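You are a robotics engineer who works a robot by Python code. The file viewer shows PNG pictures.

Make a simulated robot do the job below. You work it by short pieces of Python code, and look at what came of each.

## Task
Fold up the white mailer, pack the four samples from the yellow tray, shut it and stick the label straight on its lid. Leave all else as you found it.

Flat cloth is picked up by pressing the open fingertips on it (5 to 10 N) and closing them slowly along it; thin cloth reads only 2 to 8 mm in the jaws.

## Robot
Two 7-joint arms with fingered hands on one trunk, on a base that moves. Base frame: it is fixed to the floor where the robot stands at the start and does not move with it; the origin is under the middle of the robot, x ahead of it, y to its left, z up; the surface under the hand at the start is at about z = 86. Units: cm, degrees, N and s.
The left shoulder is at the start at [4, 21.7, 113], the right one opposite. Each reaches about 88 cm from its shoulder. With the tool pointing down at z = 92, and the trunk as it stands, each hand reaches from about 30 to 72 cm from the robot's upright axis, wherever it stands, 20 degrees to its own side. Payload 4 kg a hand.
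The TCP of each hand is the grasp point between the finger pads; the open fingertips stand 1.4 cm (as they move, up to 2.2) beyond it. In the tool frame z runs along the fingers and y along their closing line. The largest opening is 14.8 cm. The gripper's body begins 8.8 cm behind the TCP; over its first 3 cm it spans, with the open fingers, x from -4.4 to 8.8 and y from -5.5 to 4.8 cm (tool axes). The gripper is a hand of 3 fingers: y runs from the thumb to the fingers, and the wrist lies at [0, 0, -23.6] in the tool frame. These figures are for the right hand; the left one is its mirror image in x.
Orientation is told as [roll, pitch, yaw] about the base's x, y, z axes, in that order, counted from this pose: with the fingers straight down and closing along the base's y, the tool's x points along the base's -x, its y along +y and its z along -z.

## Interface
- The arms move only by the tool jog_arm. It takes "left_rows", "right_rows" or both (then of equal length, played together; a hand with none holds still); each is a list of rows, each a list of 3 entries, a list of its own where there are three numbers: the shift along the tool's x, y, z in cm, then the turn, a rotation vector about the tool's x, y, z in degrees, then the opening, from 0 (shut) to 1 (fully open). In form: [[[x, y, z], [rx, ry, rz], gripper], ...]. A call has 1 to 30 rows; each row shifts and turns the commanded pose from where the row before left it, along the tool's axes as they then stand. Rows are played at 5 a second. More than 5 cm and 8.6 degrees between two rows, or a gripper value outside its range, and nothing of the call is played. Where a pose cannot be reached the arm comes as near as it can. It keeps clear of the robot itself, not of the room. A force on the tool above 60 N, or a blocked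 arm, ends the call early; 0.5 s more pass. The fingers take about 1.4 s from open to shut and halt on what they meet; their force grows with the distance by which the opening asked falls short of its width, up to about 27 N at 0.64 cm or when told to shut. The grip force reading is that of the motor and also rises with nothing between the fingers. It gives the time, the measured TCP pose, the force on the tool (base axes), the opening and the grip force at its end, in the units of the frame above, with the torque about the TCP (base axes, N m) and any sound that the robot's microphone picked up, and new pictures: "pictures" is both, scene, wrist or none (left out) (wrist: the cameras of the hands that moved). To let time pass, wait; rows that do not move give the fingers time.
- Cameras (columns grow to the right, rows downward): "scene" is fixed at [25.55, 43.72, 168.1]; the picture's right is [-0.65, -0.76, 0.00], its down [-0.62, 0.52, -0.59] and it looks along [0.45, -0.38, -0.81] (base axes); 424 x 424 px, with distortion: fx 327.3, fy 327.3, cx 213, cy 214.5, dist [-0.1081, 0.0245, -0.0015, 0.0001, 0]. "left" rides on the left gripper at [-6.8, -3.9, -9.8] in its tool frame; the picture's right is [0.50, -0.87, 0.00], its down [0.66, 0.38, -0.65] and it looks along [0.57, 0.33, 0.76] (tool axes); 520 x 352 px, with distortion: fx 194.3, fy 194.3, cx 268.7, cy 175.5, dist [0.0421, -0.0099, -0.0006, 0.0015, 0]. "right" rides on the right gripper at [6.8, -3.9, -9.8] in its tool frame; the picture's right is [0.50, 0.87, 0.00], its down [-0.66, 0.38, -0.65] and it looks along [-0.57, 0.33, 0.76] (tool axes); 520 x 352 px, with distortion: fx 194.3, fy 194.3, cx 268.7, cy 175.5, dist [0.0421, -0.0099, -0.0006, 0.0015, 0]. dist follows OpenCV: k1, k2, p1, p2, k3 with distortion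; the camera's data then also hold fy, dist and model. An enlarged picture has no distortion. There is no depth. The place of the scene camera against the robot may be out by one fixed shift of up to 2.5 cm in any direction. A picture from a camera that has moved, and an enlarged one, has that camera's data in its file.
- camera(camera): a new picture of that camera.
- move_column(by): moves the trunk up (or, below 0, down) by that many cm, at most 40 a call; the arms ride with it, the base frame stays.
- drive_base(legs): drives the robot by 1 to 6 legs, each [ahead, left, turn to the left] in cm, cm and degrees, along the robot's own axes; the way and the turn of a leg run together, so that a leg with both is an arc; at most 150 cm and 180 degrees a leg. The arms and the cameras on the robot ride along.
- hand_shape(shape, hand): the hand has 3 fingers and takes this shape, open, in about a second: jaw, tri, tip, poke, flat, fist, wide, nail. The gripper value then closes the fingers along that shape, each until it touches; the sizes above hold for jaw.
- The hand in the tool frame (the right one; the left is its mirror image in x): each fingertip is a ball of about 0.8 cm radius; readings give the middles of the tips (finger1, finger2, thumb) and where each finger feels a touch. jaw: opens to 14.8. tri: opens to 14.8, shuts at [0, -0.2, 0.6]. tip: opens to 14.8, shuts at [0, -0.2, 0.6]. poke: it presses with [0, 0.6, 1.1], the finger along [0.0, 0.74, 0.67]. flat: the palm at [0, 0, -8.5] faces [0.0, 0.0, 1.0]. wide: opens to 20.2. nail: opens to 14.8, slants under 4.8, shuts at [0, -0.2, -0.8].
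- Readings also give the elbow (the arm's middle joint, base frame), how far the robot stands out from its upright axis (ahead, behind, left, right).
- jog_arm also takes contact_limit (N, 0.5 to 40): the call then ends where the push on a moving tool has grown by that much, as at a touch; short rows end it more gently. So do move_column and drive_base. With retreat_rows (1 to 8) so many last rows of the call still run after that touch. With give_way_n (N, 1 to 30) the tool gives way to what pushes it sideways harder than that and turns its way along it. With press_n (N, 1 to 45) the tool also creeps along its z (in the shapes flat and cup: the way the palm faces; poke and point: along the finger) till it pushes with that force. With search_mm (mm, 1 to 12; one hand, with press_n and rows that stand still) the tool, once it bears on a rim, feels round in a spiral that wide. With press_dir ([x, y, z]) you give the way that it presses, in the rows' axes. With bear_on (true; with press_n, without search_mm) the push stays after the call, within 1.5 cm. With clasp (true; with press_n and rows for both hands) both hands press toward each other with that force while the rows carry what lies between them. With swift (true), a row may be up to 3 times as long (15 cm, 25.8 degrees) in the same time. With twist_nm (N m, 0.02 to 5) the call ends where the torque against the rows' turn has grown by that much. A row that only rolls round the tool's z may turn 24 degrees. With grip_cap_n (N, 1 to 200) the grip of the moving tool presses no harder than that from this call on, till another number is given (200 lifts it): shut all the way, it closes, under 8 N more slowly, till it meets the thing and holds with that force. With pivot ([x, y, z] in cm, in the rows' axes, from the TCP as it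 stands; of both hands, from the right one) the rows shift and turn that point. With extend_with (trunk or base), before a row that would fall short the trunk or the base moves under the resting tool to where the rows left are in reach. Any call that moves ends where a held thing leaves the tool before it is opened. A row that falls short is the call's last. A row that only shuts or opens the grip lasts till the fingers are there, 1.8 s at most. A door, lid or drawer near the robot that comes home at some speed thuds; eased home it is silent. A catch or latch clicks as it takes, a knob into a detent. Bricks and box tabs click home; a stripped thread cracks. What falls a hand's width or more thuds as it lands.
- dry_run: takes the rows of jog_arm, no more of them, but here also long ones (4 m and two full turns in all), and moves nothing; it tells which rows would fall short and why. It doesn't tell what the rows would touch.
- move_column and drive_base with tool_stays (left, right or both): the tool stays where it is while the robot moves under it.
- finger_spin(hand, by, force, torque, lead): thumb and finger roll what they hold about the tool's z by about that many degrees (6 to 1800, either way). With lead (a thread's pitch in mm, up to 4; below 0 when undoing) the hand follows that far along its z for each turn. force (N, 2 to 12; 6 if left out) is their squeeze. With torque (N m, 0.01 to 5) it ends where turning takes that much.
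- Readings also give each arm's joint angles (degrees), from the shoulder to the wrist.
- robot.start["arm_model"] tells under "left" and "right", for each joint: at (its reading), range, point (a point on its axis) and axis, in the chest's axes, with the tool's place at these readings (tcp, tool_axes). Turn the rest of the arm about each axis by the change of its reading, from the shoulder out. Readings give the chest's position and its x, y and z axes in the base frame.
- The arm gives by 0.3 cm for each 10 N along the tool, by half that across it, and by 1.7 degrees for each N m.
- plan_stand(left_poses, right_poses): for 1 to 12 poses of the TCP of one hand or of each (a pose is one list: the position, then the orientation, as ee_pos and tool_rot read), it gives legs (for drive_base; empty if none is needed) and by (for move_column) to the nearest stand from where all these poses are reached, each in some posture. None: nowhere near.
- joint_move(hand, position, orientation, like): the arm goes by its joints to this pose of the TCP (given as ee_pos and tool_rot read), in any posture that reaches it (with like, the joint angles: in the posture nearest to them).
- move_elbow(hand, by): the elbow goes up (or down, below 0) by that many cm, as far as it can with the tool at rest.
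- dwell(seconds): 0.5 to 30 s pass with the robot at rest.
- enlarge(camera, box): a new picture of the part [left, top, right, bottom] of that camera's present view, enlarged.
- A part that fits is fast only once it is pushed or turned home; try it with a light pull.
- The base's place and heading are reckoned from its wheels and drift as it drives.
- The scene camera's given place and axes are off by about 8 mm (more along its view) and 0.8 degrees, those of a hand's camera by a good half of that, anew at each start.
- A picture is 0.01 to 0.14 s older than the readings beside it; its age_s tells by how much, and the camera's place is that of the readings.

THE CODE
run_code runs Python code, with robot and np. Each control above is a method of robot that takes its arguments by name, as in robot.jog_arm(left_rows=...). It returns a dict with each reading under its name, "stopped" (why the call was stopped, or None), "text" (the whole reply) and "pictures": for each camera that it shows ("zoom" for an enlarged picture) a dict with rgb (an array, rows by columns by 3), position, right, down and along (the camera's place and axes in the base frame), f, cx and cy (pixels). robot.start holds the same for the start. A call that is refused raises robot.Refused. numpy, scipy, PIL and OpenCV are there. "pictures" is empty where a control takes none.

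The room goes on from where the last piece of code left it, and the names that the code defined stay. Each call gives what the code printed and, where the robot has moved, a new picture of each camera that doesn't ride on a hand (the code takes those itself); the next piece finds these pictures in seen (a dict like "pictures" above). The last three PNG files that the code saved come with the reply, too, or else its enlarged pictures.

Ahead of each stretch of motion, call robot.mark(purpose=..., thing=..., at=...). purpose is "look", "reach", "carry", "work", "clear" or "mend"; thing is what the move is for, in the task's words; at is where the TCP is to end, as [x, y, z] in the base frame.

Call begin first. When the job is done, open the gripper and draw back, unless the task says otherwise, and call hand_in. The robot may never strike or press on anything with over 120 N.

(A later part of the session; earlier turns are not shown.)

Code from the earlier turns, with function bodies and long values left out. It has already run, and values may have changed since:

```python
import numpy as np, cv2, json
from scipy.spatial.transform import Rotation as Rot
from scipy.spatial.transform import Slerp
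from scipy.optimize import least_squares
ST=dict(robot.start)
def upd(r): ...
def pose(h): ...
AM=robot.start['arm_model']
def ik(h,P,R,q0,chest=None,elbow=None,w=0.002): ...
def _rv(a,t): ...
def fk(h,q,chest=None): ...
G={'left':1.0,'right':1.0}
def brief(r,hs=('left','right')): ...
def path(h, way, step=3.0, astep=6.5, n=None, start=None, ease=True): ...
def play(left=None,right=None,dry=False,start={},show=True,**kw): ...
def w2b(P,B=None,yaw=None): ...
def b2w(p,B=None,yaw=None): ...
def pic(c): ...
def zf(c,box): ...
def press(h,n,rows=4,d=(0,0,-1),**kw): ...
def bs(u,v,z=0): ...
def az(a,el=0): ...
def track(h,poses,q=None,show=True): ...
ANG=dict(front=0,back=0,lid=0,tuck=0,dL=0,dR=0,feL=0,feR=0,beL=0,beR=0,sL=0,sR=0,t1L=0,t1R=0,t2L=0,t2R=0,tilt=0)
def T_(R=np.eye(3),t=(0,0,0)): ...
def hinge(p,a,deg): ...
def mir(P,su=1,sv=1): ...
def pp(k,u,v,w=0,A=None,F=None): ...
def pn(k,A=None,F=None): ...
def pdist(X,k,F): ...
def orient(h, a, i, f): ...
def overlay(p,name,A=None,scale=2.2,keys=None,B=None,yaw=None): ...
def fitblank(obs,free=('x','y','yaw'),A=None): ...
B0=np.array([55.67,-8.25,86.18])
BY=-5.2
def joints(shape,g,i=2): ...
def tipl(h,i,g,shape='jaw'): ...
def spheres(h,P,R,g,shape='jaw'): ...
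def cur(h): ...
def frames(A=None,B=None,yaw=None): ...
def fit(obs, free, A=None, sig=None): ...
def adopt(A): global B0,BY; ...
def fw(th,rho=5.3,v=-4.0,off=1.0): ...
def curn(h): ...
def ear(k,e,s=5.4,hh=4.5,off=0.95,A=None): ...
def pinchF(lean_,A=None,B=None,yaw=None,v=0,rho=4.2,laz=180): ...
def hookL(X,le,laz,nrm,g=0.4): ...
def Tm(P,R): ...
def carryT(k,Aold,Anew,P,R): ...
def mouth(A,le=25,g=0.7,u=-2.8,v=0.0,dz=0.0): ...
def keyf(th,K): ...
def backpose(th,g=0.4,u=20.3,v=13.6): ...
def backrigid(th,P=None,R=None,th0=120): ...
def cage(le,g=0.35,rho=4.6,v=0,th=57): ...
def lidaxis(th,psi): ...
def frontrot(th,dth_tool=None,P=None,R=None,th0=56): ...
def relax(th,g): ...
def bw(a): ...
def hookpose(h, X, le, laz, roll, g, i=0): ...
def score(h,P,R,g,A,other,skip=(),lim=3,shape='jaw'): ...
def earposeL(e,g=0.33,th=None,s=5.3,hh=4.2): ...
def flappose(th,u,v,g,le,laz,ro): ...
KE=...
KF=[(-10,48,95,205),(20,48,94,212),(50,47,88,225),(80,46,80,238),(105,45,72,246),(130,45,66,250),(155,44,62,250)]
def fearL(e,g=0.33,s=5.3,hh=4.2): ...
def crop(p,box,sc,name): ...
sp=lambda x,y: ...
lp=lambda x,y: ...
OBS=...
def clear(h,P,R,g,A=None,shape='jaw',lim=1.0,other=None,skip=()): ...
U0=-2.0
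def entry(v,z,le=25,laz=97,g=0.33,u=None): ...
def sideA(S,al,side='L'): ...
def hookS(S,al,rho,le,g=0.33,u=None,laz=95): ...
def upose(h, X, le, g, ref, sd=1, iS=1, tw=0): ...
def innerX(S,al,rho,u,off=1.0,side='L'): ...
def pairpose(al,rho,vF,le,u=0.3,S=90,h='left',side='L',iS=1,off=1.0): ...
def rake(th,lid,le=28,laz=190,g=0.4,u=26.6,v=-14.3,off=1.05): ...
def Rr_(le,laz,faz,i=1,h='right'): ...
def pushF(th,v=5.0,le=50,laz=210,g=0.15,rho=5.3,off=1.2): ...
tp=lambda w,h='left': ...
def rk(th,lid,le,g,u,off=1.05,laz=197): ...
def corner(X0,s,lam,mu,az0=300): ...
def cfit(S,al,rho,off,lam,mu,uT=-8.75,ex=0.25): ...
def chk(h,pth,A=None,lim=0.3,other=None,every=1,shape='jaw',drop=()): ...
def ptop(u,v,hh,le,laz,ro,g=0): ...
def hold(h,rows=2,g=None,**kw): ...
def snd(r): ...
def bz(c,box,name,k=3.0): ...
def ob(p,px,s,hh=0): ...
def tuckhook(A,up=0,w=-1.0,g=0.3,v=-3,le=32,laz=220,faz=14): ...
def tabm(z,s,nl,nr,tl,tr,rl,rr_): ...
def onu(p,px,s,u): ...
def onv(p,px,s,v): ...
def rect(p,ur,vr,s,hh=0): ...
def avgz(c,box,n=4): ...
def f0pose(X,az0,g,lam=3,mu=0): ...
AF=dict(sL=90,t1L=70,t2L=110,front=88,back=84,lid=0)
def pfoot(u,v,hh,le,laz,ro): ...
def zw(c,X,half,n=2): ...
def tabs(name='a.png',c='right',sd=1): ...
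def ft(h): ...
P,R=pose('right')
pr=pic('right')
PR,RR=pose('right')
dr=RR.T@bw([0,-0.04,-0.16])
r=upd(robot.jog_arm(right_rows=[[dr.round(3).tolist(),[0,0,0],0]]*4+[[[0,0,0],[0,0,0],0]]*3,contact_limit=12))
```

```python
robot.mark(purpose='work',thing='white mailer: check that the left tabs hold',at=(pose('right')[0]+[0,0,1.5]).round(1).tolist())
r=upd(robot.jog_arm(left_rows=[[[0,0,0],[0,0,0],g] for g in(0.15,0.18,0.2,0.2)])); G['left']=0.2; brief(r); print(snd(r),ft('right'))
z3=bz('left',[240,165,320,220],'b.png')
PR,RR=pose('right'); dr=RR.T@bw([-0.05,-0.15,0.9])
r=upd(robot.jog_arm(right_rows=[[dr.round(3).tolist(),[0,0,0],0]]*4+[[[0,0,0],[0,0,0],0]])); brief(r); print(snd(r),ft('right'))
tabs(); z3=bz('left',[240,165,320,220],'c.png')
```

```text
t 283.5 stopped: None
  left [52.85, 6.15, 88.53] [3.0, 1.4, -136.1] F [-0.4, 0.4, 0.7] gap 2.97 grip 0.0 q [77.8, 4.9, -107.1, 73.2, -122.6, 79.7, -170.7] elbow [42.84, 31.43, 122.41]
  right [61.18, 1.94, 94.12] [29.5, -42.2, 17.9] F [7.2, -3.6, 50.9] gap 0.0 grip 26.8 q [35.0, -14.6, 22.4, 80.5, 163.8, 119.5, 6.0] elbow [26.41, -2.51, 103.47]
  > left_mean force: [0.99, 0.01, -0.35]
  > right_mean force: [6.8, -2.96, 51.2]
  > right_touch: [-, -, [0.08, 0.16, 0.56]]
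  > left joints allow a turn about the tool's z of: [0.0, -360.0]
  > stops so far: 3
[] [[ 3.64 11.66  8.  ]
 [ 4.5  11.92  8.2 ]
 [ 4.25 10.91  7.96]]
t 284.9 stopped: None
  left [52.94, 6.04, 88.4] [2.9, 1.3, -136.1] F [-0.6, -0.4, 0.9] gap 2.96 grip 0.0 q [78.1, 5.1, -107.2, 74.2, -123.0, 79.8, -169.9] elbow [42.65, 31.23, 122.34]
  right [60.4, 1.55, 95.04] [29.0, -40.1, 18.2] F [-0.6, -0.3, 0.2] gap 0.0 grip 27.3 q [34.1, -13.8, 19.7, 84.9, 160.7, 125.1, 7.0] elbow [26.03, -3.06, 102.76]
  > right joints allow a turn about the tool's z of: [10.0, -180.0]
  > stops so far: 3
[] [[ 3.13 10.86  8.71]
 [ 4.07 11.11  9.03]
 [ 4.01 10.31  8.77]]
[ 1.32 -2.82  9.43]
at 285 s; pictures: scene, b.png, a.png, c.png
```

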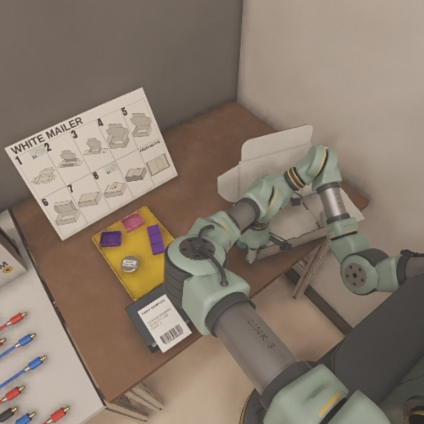

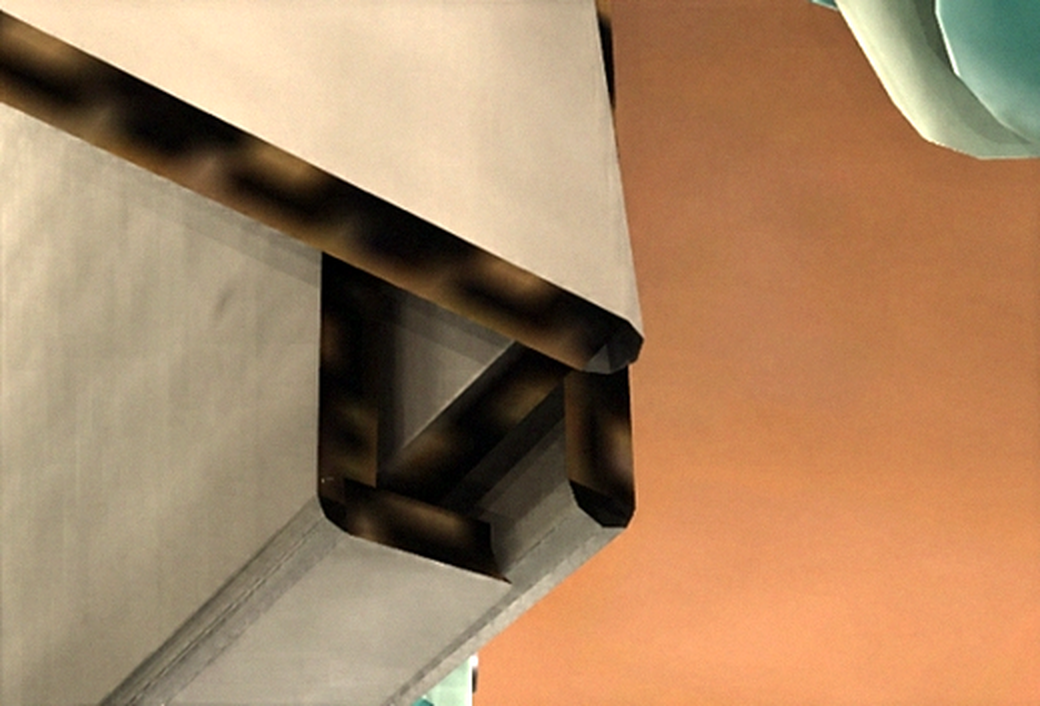

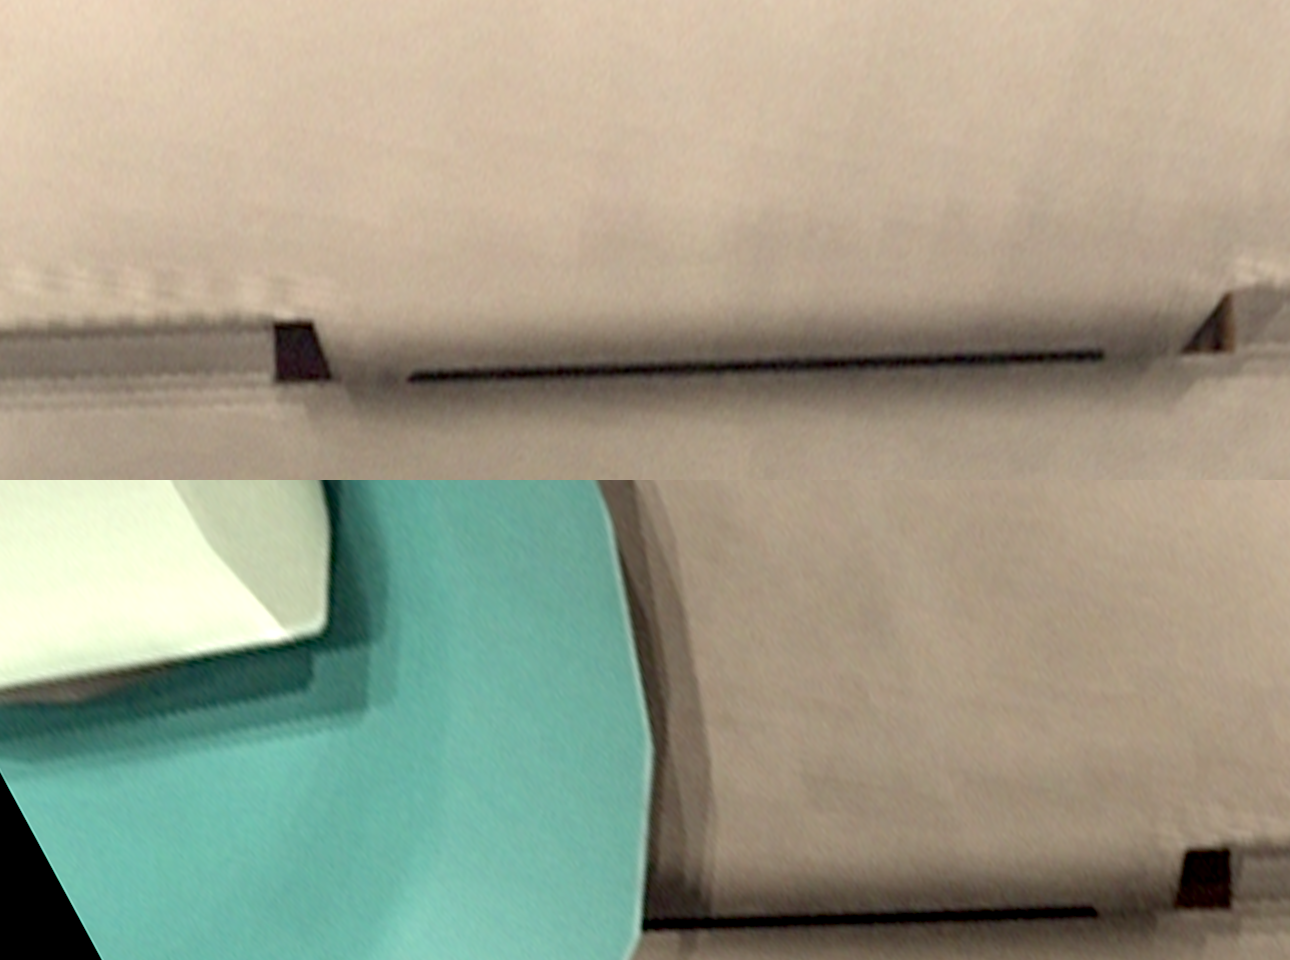

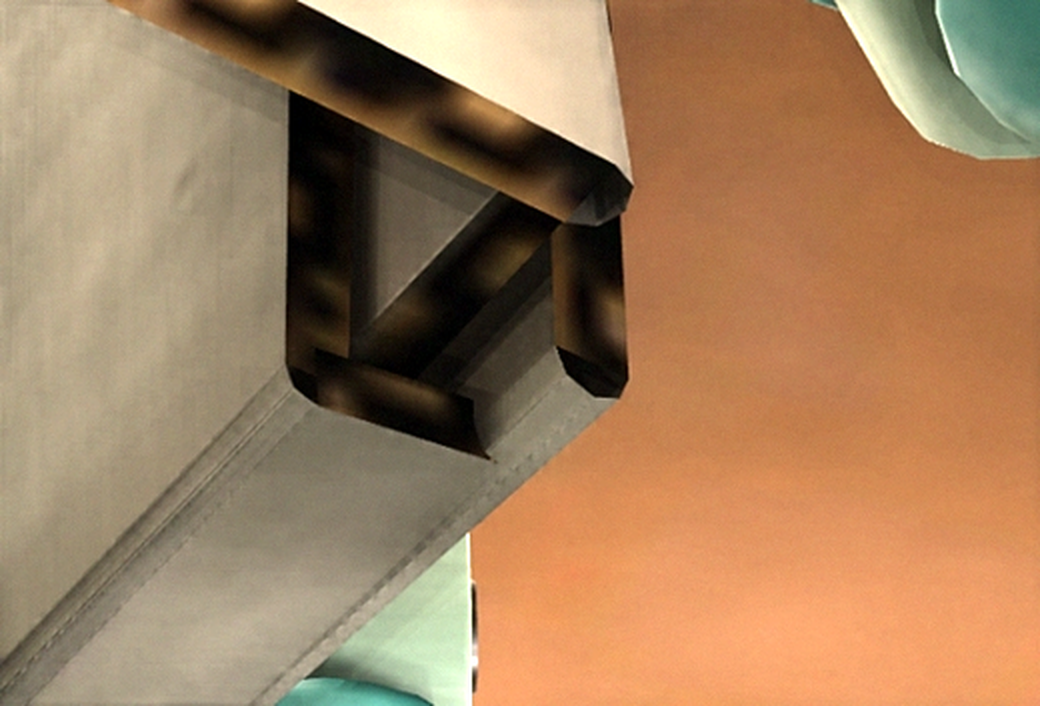

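```python
print(KE,KF,U0); print(OBS)
ANG.update(sL=89,t1L=85,t2L=95,front=86,back=85,lid=-1,feL=88,beL=88)
pl=pic('left'); overlay(pl,'a.png'); pr=pic('right'); overlay(pr,'b.png')
ps=zf('scene',[170,80,370,280]); overlay(ps,'c.png')
```

```text
[(-15, 50, 97, -22, 66), (0, 50, 96, -24, 68), (20, 50, 97, -27, 79), (45, 50, 100, -30, 78), (70, 49, 105, -33, 73), (90, 48, 110, -36, 67), (120, 46, 120, -42, 61), (160, 44, 130, -48, 56)] [(-10, 48, 95, 205), (20, 48, 94, 212), (50, 47, 88, 225), (80, 46, 80, 238), (105, 45, 72, 246), (130, 45, 66, 250), (155, 44, 62, 250)] -2.0
{'block': ([53.0, 36.4, 89.8], [5.3, 5.85, 3.85], -3.5), 'label': ([46.2, 36.9, 93.6], [2.1, 3.9, 0.1], -3.5), 'tray': ([74.3, 29.0, 86.6], [12.8, 10.2, 0.75], -3.5)}
at 285 s; pictures: a.png, b.png, c.png
```

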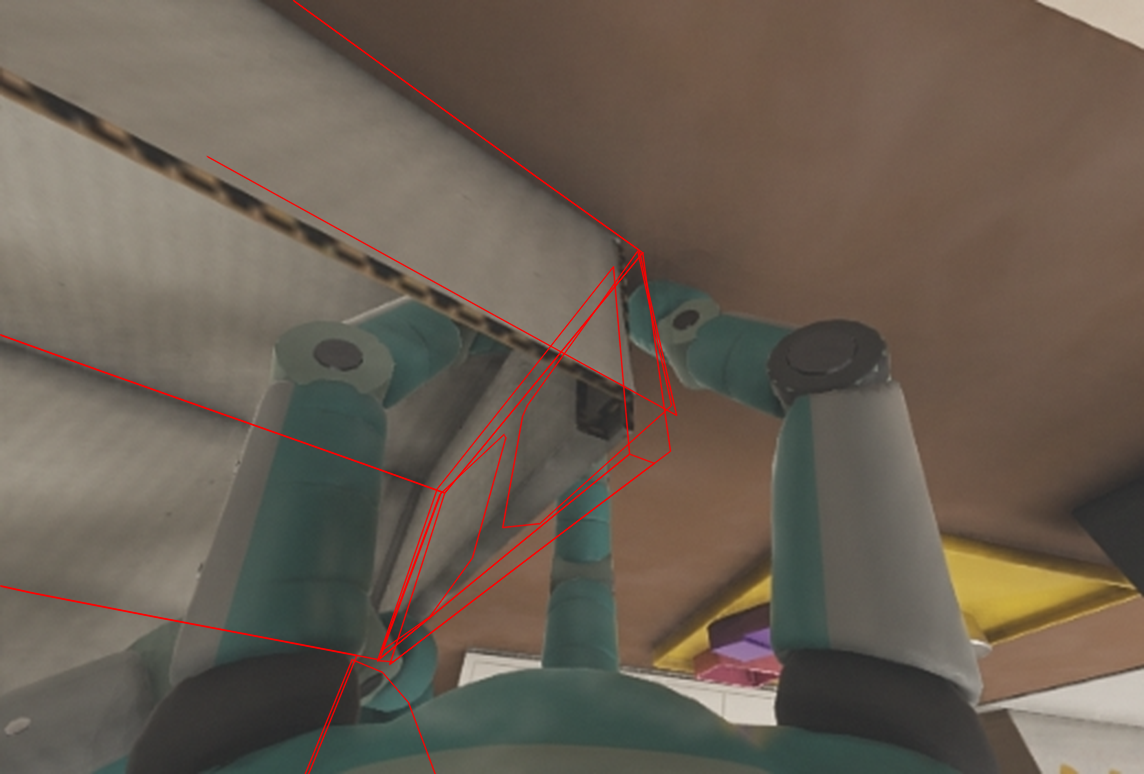

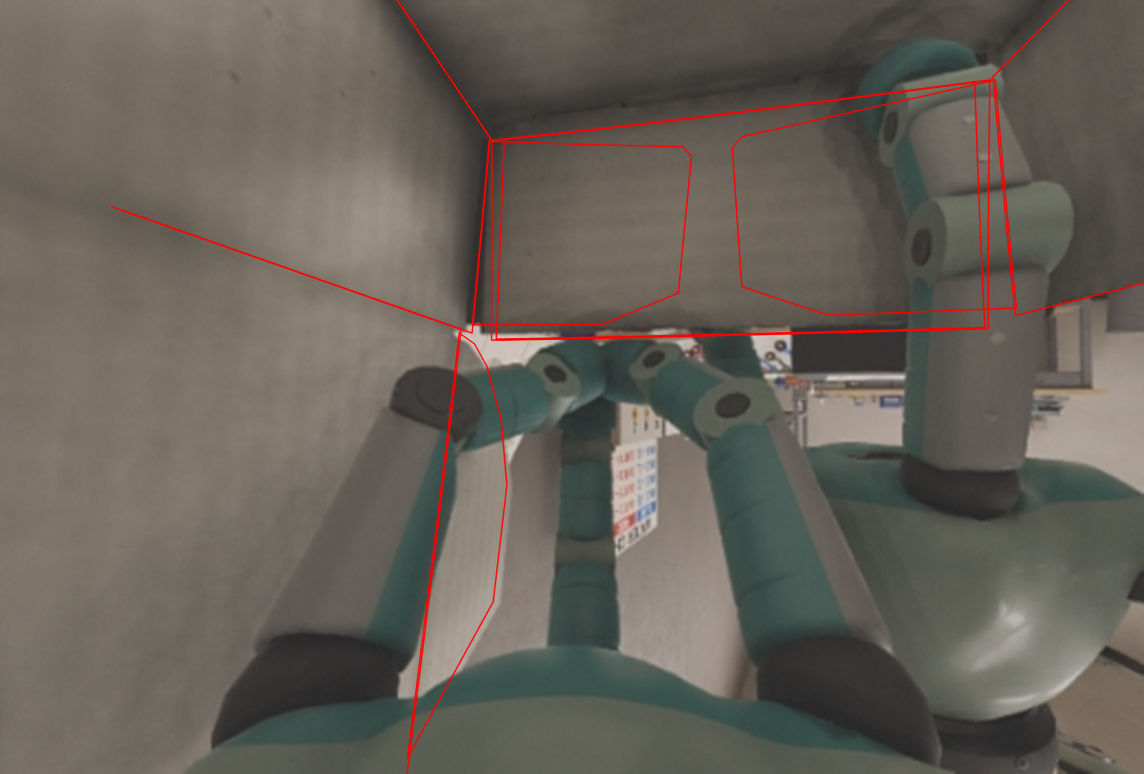

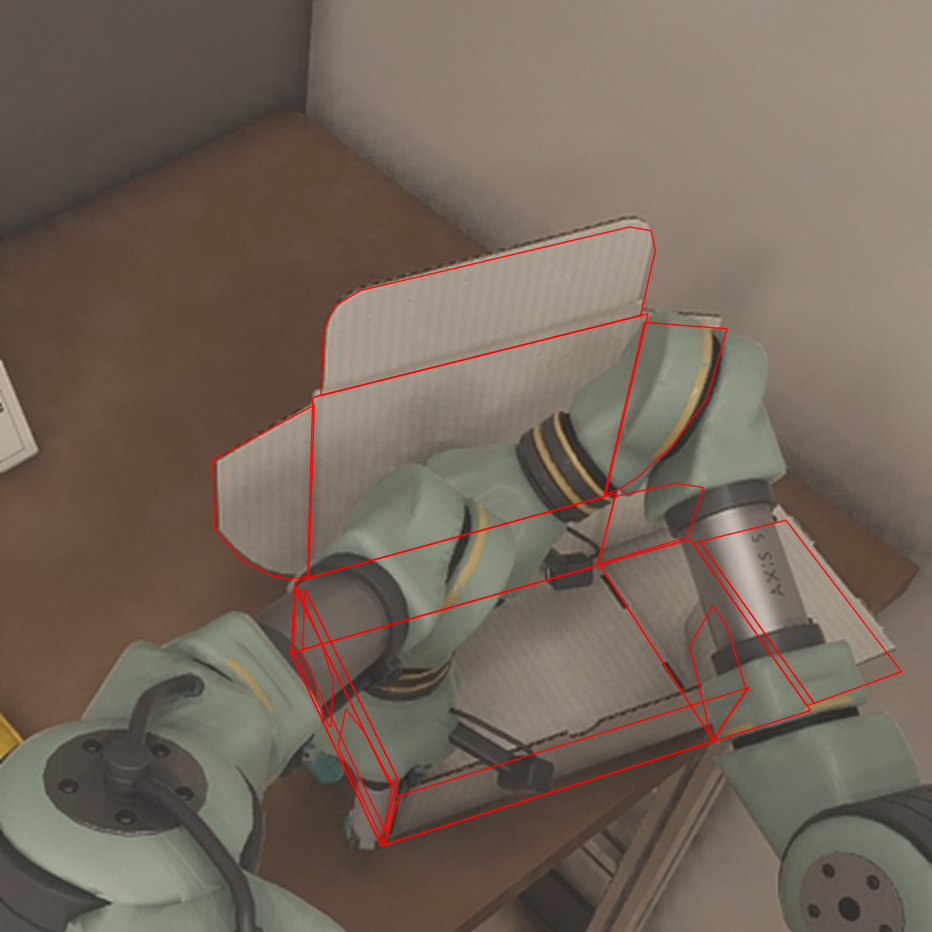

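```python
obs=[(ps,2.2,'iR',(-7.1,-26.65),(896,649)),(ps,2.2,'base',(4.06,-11.25),(612,591)),(ps,2.2,'dL',(27.02,16.95),(215,459)),(ps,2.2,'tuck',((36.4,-8),(36.4,8)),(480,254)),
(pl,2.2,'front',(-14.8,11.67),(628,393)),(pl,2.2,'front',((-14.8,11),(-14.8,-11)),(0,78)),(pl,2.2,'base',(-7.8,11.8),(617,240)),(pl,2.2,'sL',(-7.38,19.1),(605,432)),
(pr,2.2,'base',(4.06,11.0),(575,108)),(pr,2.2,'base',(-2.46,11.0),(797,82)),(pr,2.2,'iL',(7.38,19.65),(485,333)),(pr,2.2,'back',(14.9,11.63),(468,326))]
A=fit(obs,['dx','dy','dyaw','back','lid','front']); adopt(A)
B0c,BYc=B0.copy(),BY
def earR(e,i,g=0.33,s=5.3,hh=4.2,dle=0,dlaz=0,dro=0):
    le,laz,ro,_=keyf(e,KE); return hookpose('right',ear('beR',e,s,hh,1.0),le+dle,-laz+dlaz,180-ro+dro,g,i)
def ev(h,w,q,A=None,other=None,lim=0.3,drop=(),chest=None):
    q,e=ik(h,w[0],w[1],q,w=0.004,chest=chest); c={k:v for k,v in clear(h,*w,A=A,lim=lim,other=other).items() if k not in drop and k.split('-')[1] not in drop}
    pts=fk(h,q,chest)[2]; print('   ',w[0].round(1),q.round(0),round(e,2),'elb',pts[3].round(0),'wr',(w[0]-23.6*w[1][:,2]).round(0),c); return q
B0=np.array([54.0,4.5,86.18]); BY=-24.0
for i in(0,1,2):
    print('finger',i); q=np.array(ST['right_joint angles'])
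    for e in(-12,20,70,120,155): q=ev('right',earR(e,i),q,A=dict(beR=max(e,0)),drop=('tip%d-beR'%i,))
B0,BY=B0c.copy(),BYc
```

```text
{'dx': (0.44, 0.0), 'dy': (-0.74, 0.0), 'dyaw': (2.37, 0.1), 'back': (86.15, 1.0), 'lid': (-2.51, 1.4), 'front': (84.97, 0.8)} max err 0.28
B0 [53.53 -7.24 86.18] yaw -18.8
finger 0
    [ 54.1 -12.8  91.5] [  30.   -0.   31.   84.  164.  138. -140.] 0.01 elb [ 23. -12. 100.] wr [ 45. -28. 107.] {}
    [ 51.5 -11.8  91.9] [  25.   -1.   30.   92.  163.  143. -136.] 0.0 elb [ 21. -11.  99.] wr [ 42. -27. 107.] {}
    [49.7 -7.6 92.4] [  21.  -12.   32.  106.  154.  143. -125.] 0.0 elb [19. -4. 98.] wr [ 38. -21. 108.] {'f1-feR': -0.8, 'tip1-feR': -0.1}
    [52.2 -3.  92.6] [ 19. -23.  26. 112. 151. 123. -93.] 0.01 elb [18.  3. 99.] wr [ 38. -13. 109.] {}
    [55.7 -1.5 92.6] [ 19. -23.  18. 107. 151. 109. -68.] 0.0 elb [ 18.   3. 100.] wr [ 41.  -9. 110.] {}
finger 1
    [ 54.1 -12.8  91.5] [ 37. -10.  49.  84. 132. 154.  72.] 0.0 elb [ 27.  -7. 103.] wr [ 45. -28. 107.] {}
    [ 51.5 -11.8  91.9] [ 32. -10.  44.  92. 131. 162.  75.] 0.0 elb [ 24.  -7. 101.] wr [ 42. -27. 107.] {}
    [49.7 -7.6 92.4] [ 29. -22.  48. 106. 125. 159.  85.] 0.0 elb [ 23.   1. 102.] wr [ 38. -21. 108.] {'f2-feR': -0.8, 'tip2-feR': -0.1}
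    [52.2 -3.  92.6] [ 19. -23.  26. 112. 151. 123. 147.] 0.01 elb [18.  3. 99.] wr [ 38. -13. 109.] {}
    [55.7 -1.5 92.6] [ 19. -23.  18. 107. 151. 109. 172.] 0.04 elb [ 18.   3. 100.] wr [ 41.  -9. 110.] {}
finger 2
    [ 54.1 -12.8  91.5] [ 30.  -0.  31.  84. 164. 138. -20.] 0.0 elb [ 23. -12. 100.] wr [ 45. -28. 107.] {}
    [ 51.5 -11.8  91.9] [ 25.  -1.  31.  92. 163. 143. -16.] 0.0 elb [ 21. -11.  99.] wr [ 42. -27. 107.] {}
    [49.7 -7.6 92.4] [ 21. -12.  32. 106. 154. 143.  -5.] 0.0 elb [19. -4. 98.] wr [ 38. -21. 108.] {'f0-feR': -0.8, 'tip0-feR': -0.1}
    [52.2 -3.  92.6] [ 19. -23.  26. 112. 151. 123.  27.] 0.01 elb [18.  3. 99.] wr [ 38. -13. 109.] {}
    [55.7 -1.5 92.6] [ 19. -23.  18. 107. 151. 109.  52.] 0.0 elb [ 18.   3. 100.] wr [ 41.  -9. 110.] {'cam-feR': 0.3}
at 285 s; pictures: none, as the robot has not moved
```

```python
print([joints('poke',1,i).round(1).tolist() for i in range(3)])
def ik2(h,P,R,q0,chest,w=0.003,rmin=28.8):
    lo,hi=np.array(AM[h]['range']).T; lo=lo+2; hi=hi-2; q0=np.clip(np.array(q0,float),lo+1e-3,hi-1e-3)
    def f(q):
        p,r,pts=fk(h,q,chest); el=pts[3]; rad=np.hypot(el[0]-chest[0],el[1]-chest[1])
        return np.concatenate([p-P,np.degrees(Rot.from_matrix(r@R.T).as_rotvec())*0.3,[max(rmin-rad,0),max(-29-el[1],0)],(q-q0)*w])
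    s=least_squares(f,q0,bounds=(lo,hi),xtol=1e-4,ftol=1e-5,max_nfev=30); return s.x,float(np.linalg.norm(s.fun[:8]))
def hookR(S,al,rho,le,g=0.33,u=-3.5,laz=265,ro=270):
    return hookpose('right',pp('iR',u,-(19.65+rho),-1.0,sideA(S,al,'R')),le,laz,ro,g,2)
def pinR(X,az0,g,le=0):
    Rr=_rv(bw([1,0,0]),np.radians(le))@orient('right',[0,0,1.],0,bw(az(az0))); return b2w(X)-Rr@tipl('right',0,g),Rr,g
def keysR(): return [earR(e,2) for e in(-12,70,155)]+[hookR(0,0,6,25),hookR(88,0,5,45),hookR(90,75,3.5,35,0.12),pinR([-4.9,-10.3,1.8],90,0.06)]
import time,itertools
t0=time.time(); res=[]
for by,(bx,byy,hd) in itertools.product((-24,-38,-52),((1.8,13.4,-5.4),(-4,13.4,-5.4),(1.8,22,-5.4),(-4,20,-5.4),(-3,20,-20),(2,24,-25))):
    B0=np.array([55.0 if by>-45 else 56.5,4.5,86.18]); BY=by; ch=[bx,byy,130.7,hd]; q=np.array(ST['right_joint angles']); es=[]
    for w in keysR(): q,e=ik2('right',w[0],w[1],q,ch); es.append(round(e,1))
    sh=fk('left',AM['left']['at'],ch)[2][1]; D=np.linalg.norm(b2w([0,6.5,25])-sh)
    print(by,ch,es,'leftD',round(D))
B0,BY=B0c.copy(),BYc; print(time.time()-t0)
```

```text
[[[4.0, -8.8], [6.4, -4.6], [3.8, -2.6], [1.6, -2.9]], [[4.0, -8.8], [6.4, -4.6], [3.8, -2.6], [1.6, -2.9]], [[4.0, -8.8], [2.7, -3.9], [0.9, -0.8], [-0.4, 0.5]]]
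-24 [1.8, 13.4, 130.7, -5.4] [0.0, 1.5, 1.7, 0.0, 0.0, 0.0, 0.0] leftD 59
-24 [-4, 13.4, 130.7, -5.4] [0.0, 0.0, 1.1, 0.0, 0.0, 0.0, 0.0] leftD 64
-24 [1.8, 22, 130.7, -5.4] [0.0, 0.0, 1.2, 0.0, 0.8, 0.0, 0.0] leftD 63
-24 [-4, 20, 130.7, -5.4] [0.0, 0.0, 0.2, 0.0, 0.0, 0.0, 0.0] leftD 67
-24 [-3, 20, 130.7, -20] [0.0, 0.0, 0.9, 0.0, 0.0, 0.0, 0.0] leftD 61
-24 [2, 24, 130.7, -25] [0.0, 0.0, 1.6, 0.0, 0.0, 0.0, 0.0] leftD 57
-38 [1.8, 13.4, 130.7, -5.4] [1.1, 3.9, 0.0, 0.0, 0.0, 0.0, 0.0] leftD 61
-38 [-4, 13.4, 130.7, -5.4] [0.0, 2.9, 0.0, 0.0, 0.0, 0.0, 0.7] leftD 66
-38 [1.8, 22, 130.7, -5.4] [0.0, 1.9, 0.8, 0.0, 0.0, 0.0, 0.0] leftD 65
-38 [-4, 20, 130.7, -5.4] [0.0, 1.2, 0.3, 0.0, 0.0, 0.0, 0.6] leftD 68
-38 [-3, 20, 130.7, -20] [0.0, 1.8, 1.2, 0.0, 0.0, 0.0, 0.0] leftD 62
-38 [2, 24, 130.7, -25] [0.0, 1.7, 1.9, 0.0, 0.0, 0.0, 0.0] leftD 59
-52 [1.8, 13.4, 130.7, -5.4] [3.9, 2.1, 0.0, 0.0, 0.0, 0.0, 0.3] leftD 63
-52 [-4, 13.4, 130.7, -5.4] [2.7, 2.4, 0.0, 0.0, 0.0, 0.0, 0.0] leftD 68
-52 [1.8, 22, 130.7, -5.4] [1.3, 3.5, 0.0, 0.0, 0.0, 0.0, 0.0] leftD 67
-52 [-4, 20, 130.7, -5.4] [0.5, 3.0, 0.0, 0.0, 0.0, 0.0, 0.6] leftD 71
-52 [-3, 20, 130.7, -20] [1.1, 3.7, 0.0, 0.0, 0.3, 0.0, 0.0] leftD 65
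-52 [2, 24, 130.7, -25] [1.0, 3.9, 0.0, 0.0, 0.4, 0.0, 0.0] leftD 61
5.675081014633179
at 285 s; pictures: none, as the robot has not moved
```

```python
from scipy.optimize import minimize
B0=np.array([55.0,4.5,86.18]); BY=-24.0; ch=list(ST['chest position'])+[-5.4]
def tripod(u,v,hh,g=0.4):
    Rr=orient('left',[0,0,1.],1,bw(az(270))); return b2w([u,v,hh])-Rr@[0,0,0.6],Rr,g
wT=tripod(0,6.85,0.85); OT=spheres('left',*wT); print(tp(wT),clear('left',*wT,lim=0.5))
def earX(e,x,i):
    le,laz,ro,g,hh,s=x; return hookpose('right',ear('beR',e,s,hh,1.0),le,laz,ro,g,i)
def cost_e(x,e,i,q0,xp,out=False):
    w=earX(e,x,i); c=clear('right',*w,A=dict(beR=max(e,0)),lim=0.6,other=OT)
    pen=sum((0.6-v)**2 for k,v in c.items() if k not in('tip%d-beR'%i,) and not(k=='f%d-beR'%i and v>0.1))
    q,er=ik2('right',w[0],w[1],q0,ch); wy=(w[0]-23.6*w[1][:,2])[1]
    b=max(x[4]-5.0,0)**2+max(3.5-x[4],0)**2+max(x[5]-6.0,0)**2+max(4.8-x[5],0)**2+100*max(0.1-x[3],0)**2+100*max(x[3]-0.55,0)**2
    J=pen*3+er**2+b*3+max(-31-wy,0)**2+0.3*np.sum(((x-xp)/[30,40,40,0.4,2,2])**2)
    return (J,q,er,c) if out else J
t0=time.time(); KR=[]; q=np.array([30,0,31,84,162,138,-20.]); x=np.array([48,263,202,0.33,4.2,5.5])
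for e in(-12,15,45,75,105,130,155):
    xp=x.copy(); sc=np.array([8,10,12,0.08,0.4,0.3])
    s=minimize(lambda y:cost_e(xp+y*sc,e,2,q,xp),np.zeros(6),method='Nelder-Mead',options=dict(maxfev=110,initial_simplex=np.vstack([np.zeros(6),np.eye(6)*[-1,1,1,1,1,1]])))
    x=xp+s.x*sc; J,q,er,c=cost_e(x,e,2,q,xp,True); KR.append([e,*x]); print(e,x.round(2),round(J,2),q.round(0),round(er,2),c)
B0,BY=B0c.copy(),BYc; print(time.time()-t0)
```

```text
[[-3.3, 8.7, 0.8], [0.0, 3.1, 0.8], [3.3, 8.7, 0.8]] {'tip0-base': -0.0, 'tip1-base': -0.0, 'tip2-base': -0.0, 'f0-iL': 0.4, 'f2-iL': 0.4, 'tip0-table': 0.2, 'tip1-table': 0.2, 'tip2-table': 0.2}
-12 [ 48.22 263.44 200.73   0.34   4.18   5.52] 0.0 [ 31.  -0.  31.  82. 162. 138. -22.] 0.0 {}
15 [ 48.22 263.44 200.73   0.34   4.18   5.52] 0.0 [ 27.  -1.  30.  89. 162. 142. -22.] 0.0 {'tip2-beR': -0.1}
45 [ 48.22 263.44 200.73   0.34   4.18   5.52] 0.0 [ 23.  -2.  28.  96. 162. 144. -20.] 0.0 {'tip2-beR': -0.1}
75 [ 47.47 269.94 197.54   0.37   4.25   5.61] 0.01 [ 22.  -1.  23.  97. 162. 148. -26.] 0.0 {'tip0-feR': 0.6, 'tip2-beR': -0.1}
105 [ 38.19 257.98 222.48   0.3    4.13   5.47] 0.18 [ 21.  -2.   9. 103. 162. 133.  29.] 0.05 {'f0-feR': 0.6, 'tip2-beR': -0.1}
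130 [ 37.61 258.22 222.64   0.3    4.13   5.47] 0.0 [ 23.  -3.   6. 100. 162. 130.  32.] 0.0 {'f2-beR': 0.5, 'tip2-beR': -0.1}
155 [ 37.72 255.15 226.27   0.32   4.12   5.52] 0.0 [ 25.  -5.   6.  96. 162. 124.  41.] 0.01 {'f2-beR': 0.2, 'tip2-beR': -0.1}
21.53436589241028
at 285 s; pictures: none, as the robot has not moved
```

```python
B0f,BYf=np.array([55.0,4.5,86.18]),-24.0
B0,BY=B0f.copy(),BYf
wW=hookpose('right',b2w([4.0,-19.5,11.5]),44,262,205,0.33,2); wTf=tripod(0,6.95,1.3)
B0,BY=B0c.copy(),BYc
PL,RL=pose('left'); PR,RR=pose('right'); print('L',w2b(PL).round(1),'R',w2b(PR).round(1),'wait',w2b(wW[0]).round(1))
slR=Slerp([0,1],Rot.from_matrix([RR,wW[1]]))
WR=[(PR+bw([-0.8,-3,2.2]),RR,0.03),(b2w([0.2,-2,14.5]),slR(0.35).as_matrix(),0.2),wW]
pR=path('right',WR,step=2.6,astep=7)
a0=np.degrees(np.arctan2(*(w2b(PL+RL@az(30))-w2b(PL))[1::-1])); print('finger1 az',a0)
def lp(u,v,hh,a,g): return b2w([u,v,hh]),orient('left',[0,0,1.],1,bw(az(a))),g
c0=w2b(PL)
WL=[(PL+[0,0,3.5],RL,0.2),(PL+[0,0,7.3],RL,0.2)]
for k,a in enumerate(np.linspace(a0,270,8)[1:]):
    f=(k+1)/7; WL.append(lp(c0[0]+(-2.6-c0[0])*min(f*1.6,1)+2.3*max(f-0.7,0)/0.3,c0[1]+(6.3-c0[1])*f,10.2,a,0.2+0.2*f))
wT=tripod(0,6.4,1.3); WL+=[(wT[0]+[0,0,4.5],wT[1],0.4),wT]
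pL=path('left',WL,step=2.4,astep=7.0); print(len(pR),len(pL))
n=len(pL); pRn=pR+[pR[-1]]*(n-len(pR))
for i,(a,b) in enumerate(zip(pL,pRn)):
    c=clear('left',*a,lim=0.3,other=spheres('right',*b)); d=clear('right',*b,lim=0.5)
    if c or d: print(i,c,d)
for f in(0.3,0.6,1):
    B0=B0c+(B0f-B0c)*f; BY=BYc+(BYf-BYc)*f; print(f,clear('right',*wW,lim=1.0,other=spheres('left',*tripod(0,6.9,1.3))))
B0,BY=B0c.copy(),BYc
track('left',pL); track('right',pR); rr=play(right=pR,dry=True); rr=play(left=pL,dry=True)
```

```text
L [-4.8 12.4  2.2] R [ 3.7 10.5  8.9] wait [-2.9 -7.  12.9]
finger1 az 32.69895443234764
11 50
0 {'tip0-iL': -0.0} {}
1 {'tip0-iL': 0.0} {}
2 {'tip0-iL': 0.0} {}
3 {'tip0-iL': 0.1} {}
0.3 {}
0.6 {}
1 {}
    [  79.    5. -107.   74. -122.   81. -171.] 0.0 [ 43.  31. 123.]
    [  84.    4. -101.   73. -120.   92. -142.] 0.0 [ 43.  30. 126.]
    [  78.    0.  -90.   66. -133.  102.  -65.] 0.0 [ 43.  28. 123.]
    [  72.   -6.  -78.   58. -149.  112.    8.] 0.0 [ 41.  24. 120.]
    [  64.  -14.  -71.   37. -157.  101.   34.] 0.0 [ 38.  20. 116.]
    [ 34. -12.  19.  85. 161. 127.   7.] 0.0 [ 26.  -4. 103.]
    [ 33.  -9.  17.  90. 162. 134.   6.] 0.0 [ 26.  -6. 102.]
    [ 32.   1.  15.  99. 164. 146.   4.] 0.0 [ 24. -12. 101.]
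    [ 29.   6.  16. 103. 164. 152.  -0.] 0.0 [ 23. -15. 100.]
    [ 24.   9.  18. 107. 164. 156.  -5.] 0.0 [ 20. -17.  99.]
every row is in reach
right fingertips at the last pose, as now bent (base frame): [[48.0, -11.9, 98.8], [48.9, -11.9, 99.1], [48.5, -12.7, 98.9]]
every row is in reach
left fingertips at the last pose, as now bent (base frame): [[53.9, 0.6, 87.7], [54.6, -3.3, 87.7], [57.7, -0.7, 87.7]]
at 285 s; pictures: scene
```

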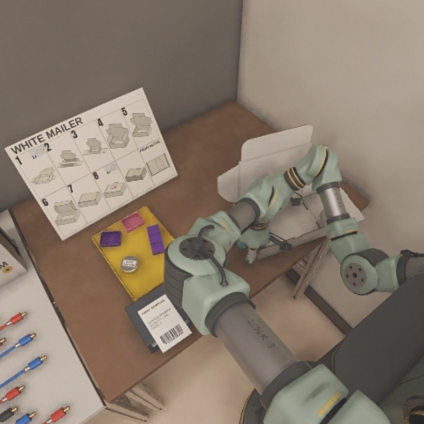

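```python
pL=path('left',WL,step=2.2,astep=15); print(len(pL),max(np.degrees(Rot.from_matrix(a[1].T@b[1]).magnitude()) for a,b in zip(pL,pL[1:])))
pR=path('right',WR,step=2.6,astep=7); pRn=pR+[pR[-1]]*(len(pL)-len(pR))
bad=[(i,c) for i,(a,b) in enumerate(zip(pL,pRn)) for c in [clear('left',*a,lim=0.3,other=spheres('right',*b))] if c and i>2]; print(bad)
if not bad and len(pL)<=30:
    robot.mark(purpose='reach',thing='white mailer: inside of the left wall, to shift and hold the box',at=wT[0].round(1).tolist())
    r=play(left=pL,right=pR,swift=True)
    pl=pic('left'); overlay(pl,'a.png'); pr=pic('right'); overlay(pr,'b.png')
```

```text
29 16.002894185287026
[(3, {'tip0-iL': 0.1})]
at 285 s; pictures: none, as the robot has not moved
```

```python
WL[0]=(PL+bw([0,-0.45,3.5]),RL,0.2); WL[1]=(PL+bw([0,-0.5,7.3]),RL,0.2)
pL=path('left',WL,step=2.2,astep=15); print(len(pL),[(i,c) for i,a in enumerate(pL) for c in [clear('left',*a,lim=0.3)] if c])
robot.mark(purpose='reach',thing='white mailer: inside of the left wall, to shift and hold the box',at=wT[0].round(1).tolist())
r=play(left=pL,right=pR,swift=True)
pl=pic('left'); overlay(pl,'a.png'); pr=pic('right'); overlay(pr,'b.png')
```

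```text
29 [(0, {'tip0-iL': 0.2}), (1, {'tip2-sL': 0.2}), (2, {'tip2-sL': 0.1}), (3, {'tip1-sL': 0.3, 'tip2-sL': 0.1})]
t 291.6 stopped: None
  left [55.56, -1.36, 88.15] [0.1, 0.2, 101.1] F [0.0, 0.2, 1.2] gap 5.68 grip 0.0 q [67.9, -11.7, -84.4, 41.1, -140.8, 95.8, 41.3] elbow [38.88, 20.78, 117.72]
  right [48.42, -12.8, 98.75] [22.4, -39.1, 24.9] F [0.8, 0.4, -0.3] gap 4.81 grip 0.1 q [23.6, 9.1, 18.4, 109.0, 163.7, 156.7, -5.3] elbow [19.27, -16.81, 99.1]
  > left joints allow a turn about the tool's z of: [220.0, -140.0]
  > right joints allow a turn about the tool's z of: [180.0, -160.0]
  > stops so far: 3
at 292 s; pictures: scene, a.png, b.png
```

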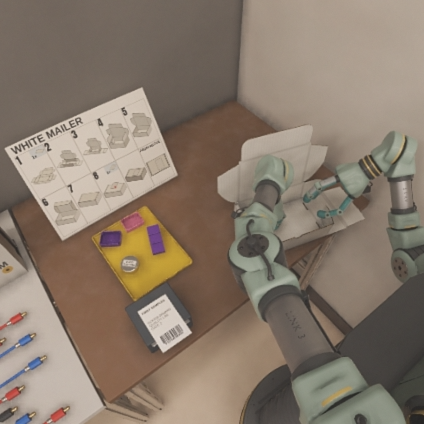

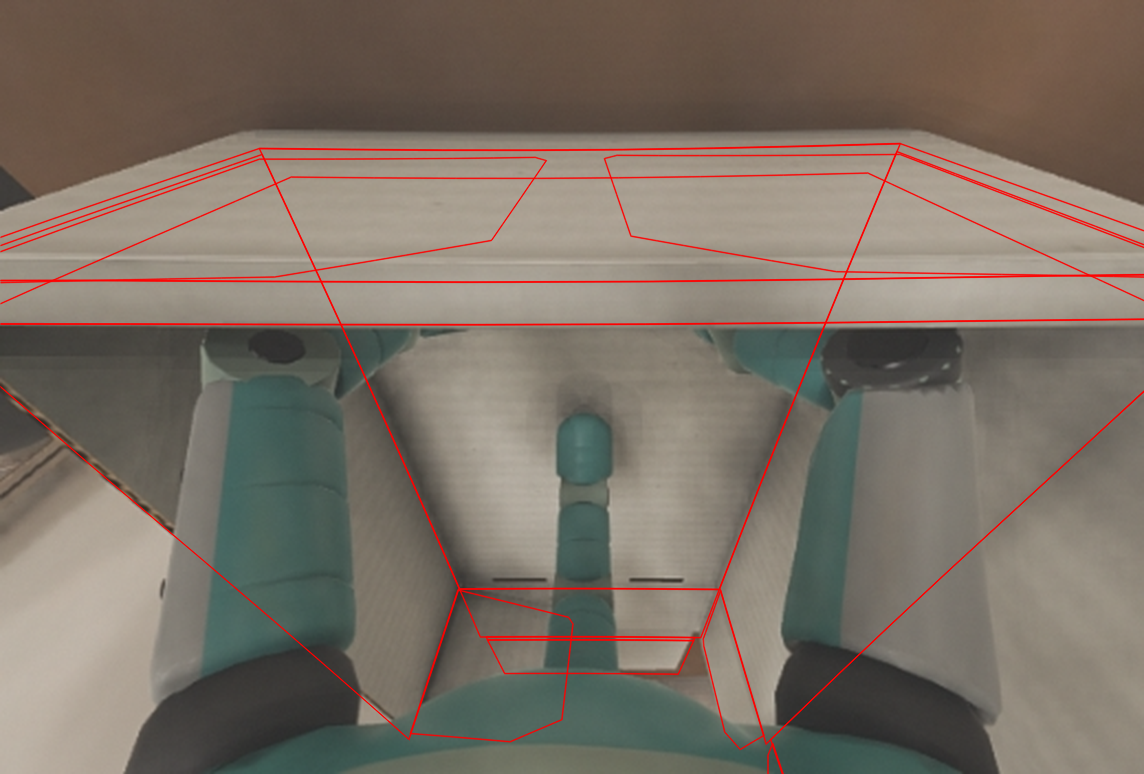

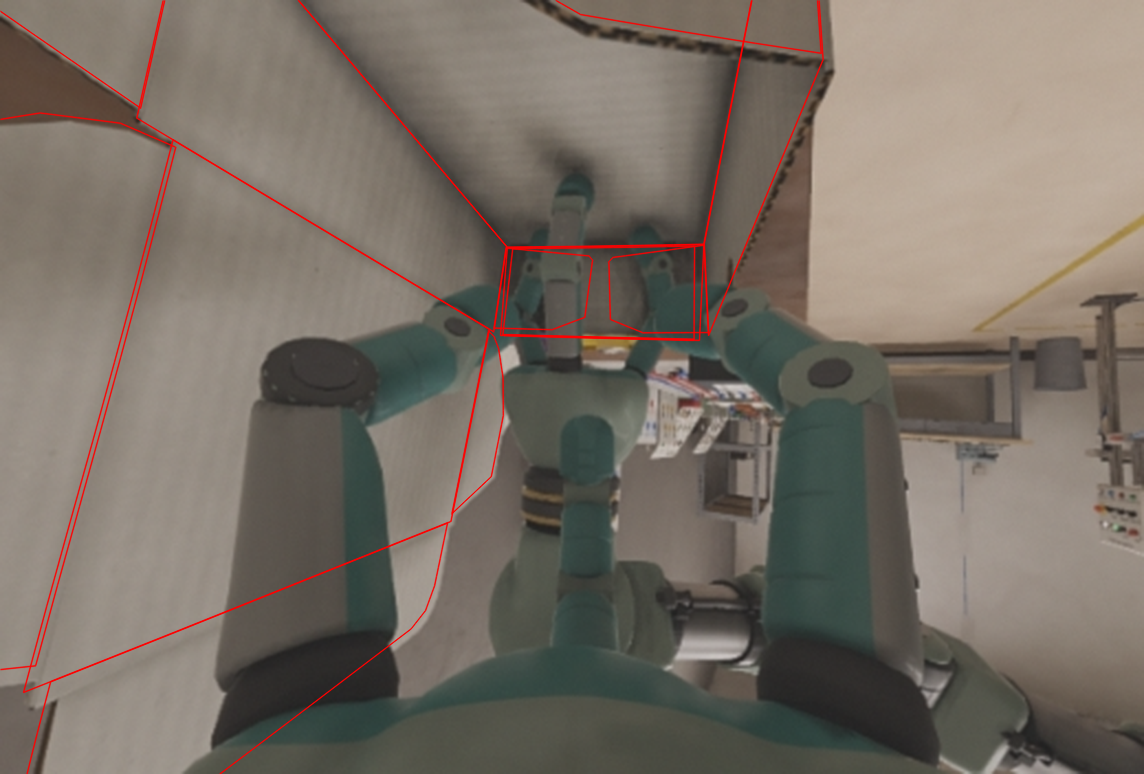

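```python
B0,BY=B0f.copy(),BYf
wTf=tripod(0,7.15,1.25); pL=path('left',[wTf],step=1.3,astep=2); print(len(pL)); rr=play(left=pL,dry=True)
robot.mark(purpose='carry',thing='white mailer: shift it left, clear of the room wall',at=wTf[0].round(1).tolist())
r=play(left=pL,show=False)
robot.mark(purpose='work',thing='white mailer: hold it down by its floor',at=(wTf[0]-[0,0,0.5]).round(1).tolist())
r=press('left',20,rows=6,bear_on=True); print(ft('left'))
pl=pic('left'); overlay(pl,'a.png'); pr=pic('right'); overlay(pr,'b.png'); ps=zf('scene',[160,90,360,290]); overlay(ps,'c.png')
```

```text
13
every row is in reach
left fingertips at the last pose, as now bent (base frame): [[55.5, 14.2, 87.6], [56.3, 7.9, 87.4], [61.4, 11.6, 87.6]]
t 296.7 stopped: None
  left [57.71, 11.14, 87.76] [0.0, -0.1, 96.2] F [-1.6, 1.7, 19.0] gap 6.03 grip 0.0 q [68.1, 8.1, -86.3, 61.2, -138.6, 96.0, 36.9] elbow [41.19, 33.31, 117.25]
  > left_mean force: [-1.06, 0.81, 13.9]
  > left_still pressing with: 20
  > left_touch: [[-3.28, 1.93, 1.34], [3.18, 1.72, 1.4], [0.02, -3.93, 1.45]]
  > right_mean force: [-0.07, 0.05, 0.14]
  > left joints allow a turn about the tool's z of: [220.0, -150.0]
  > stops so far: 3
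[[-3.58  9.12  1.02]
 [-0.25  3.59  1.11]
 [ 3.    9.02  0.94]]
at 297 s; pictures: scene, a.png, b.png, c.png
```

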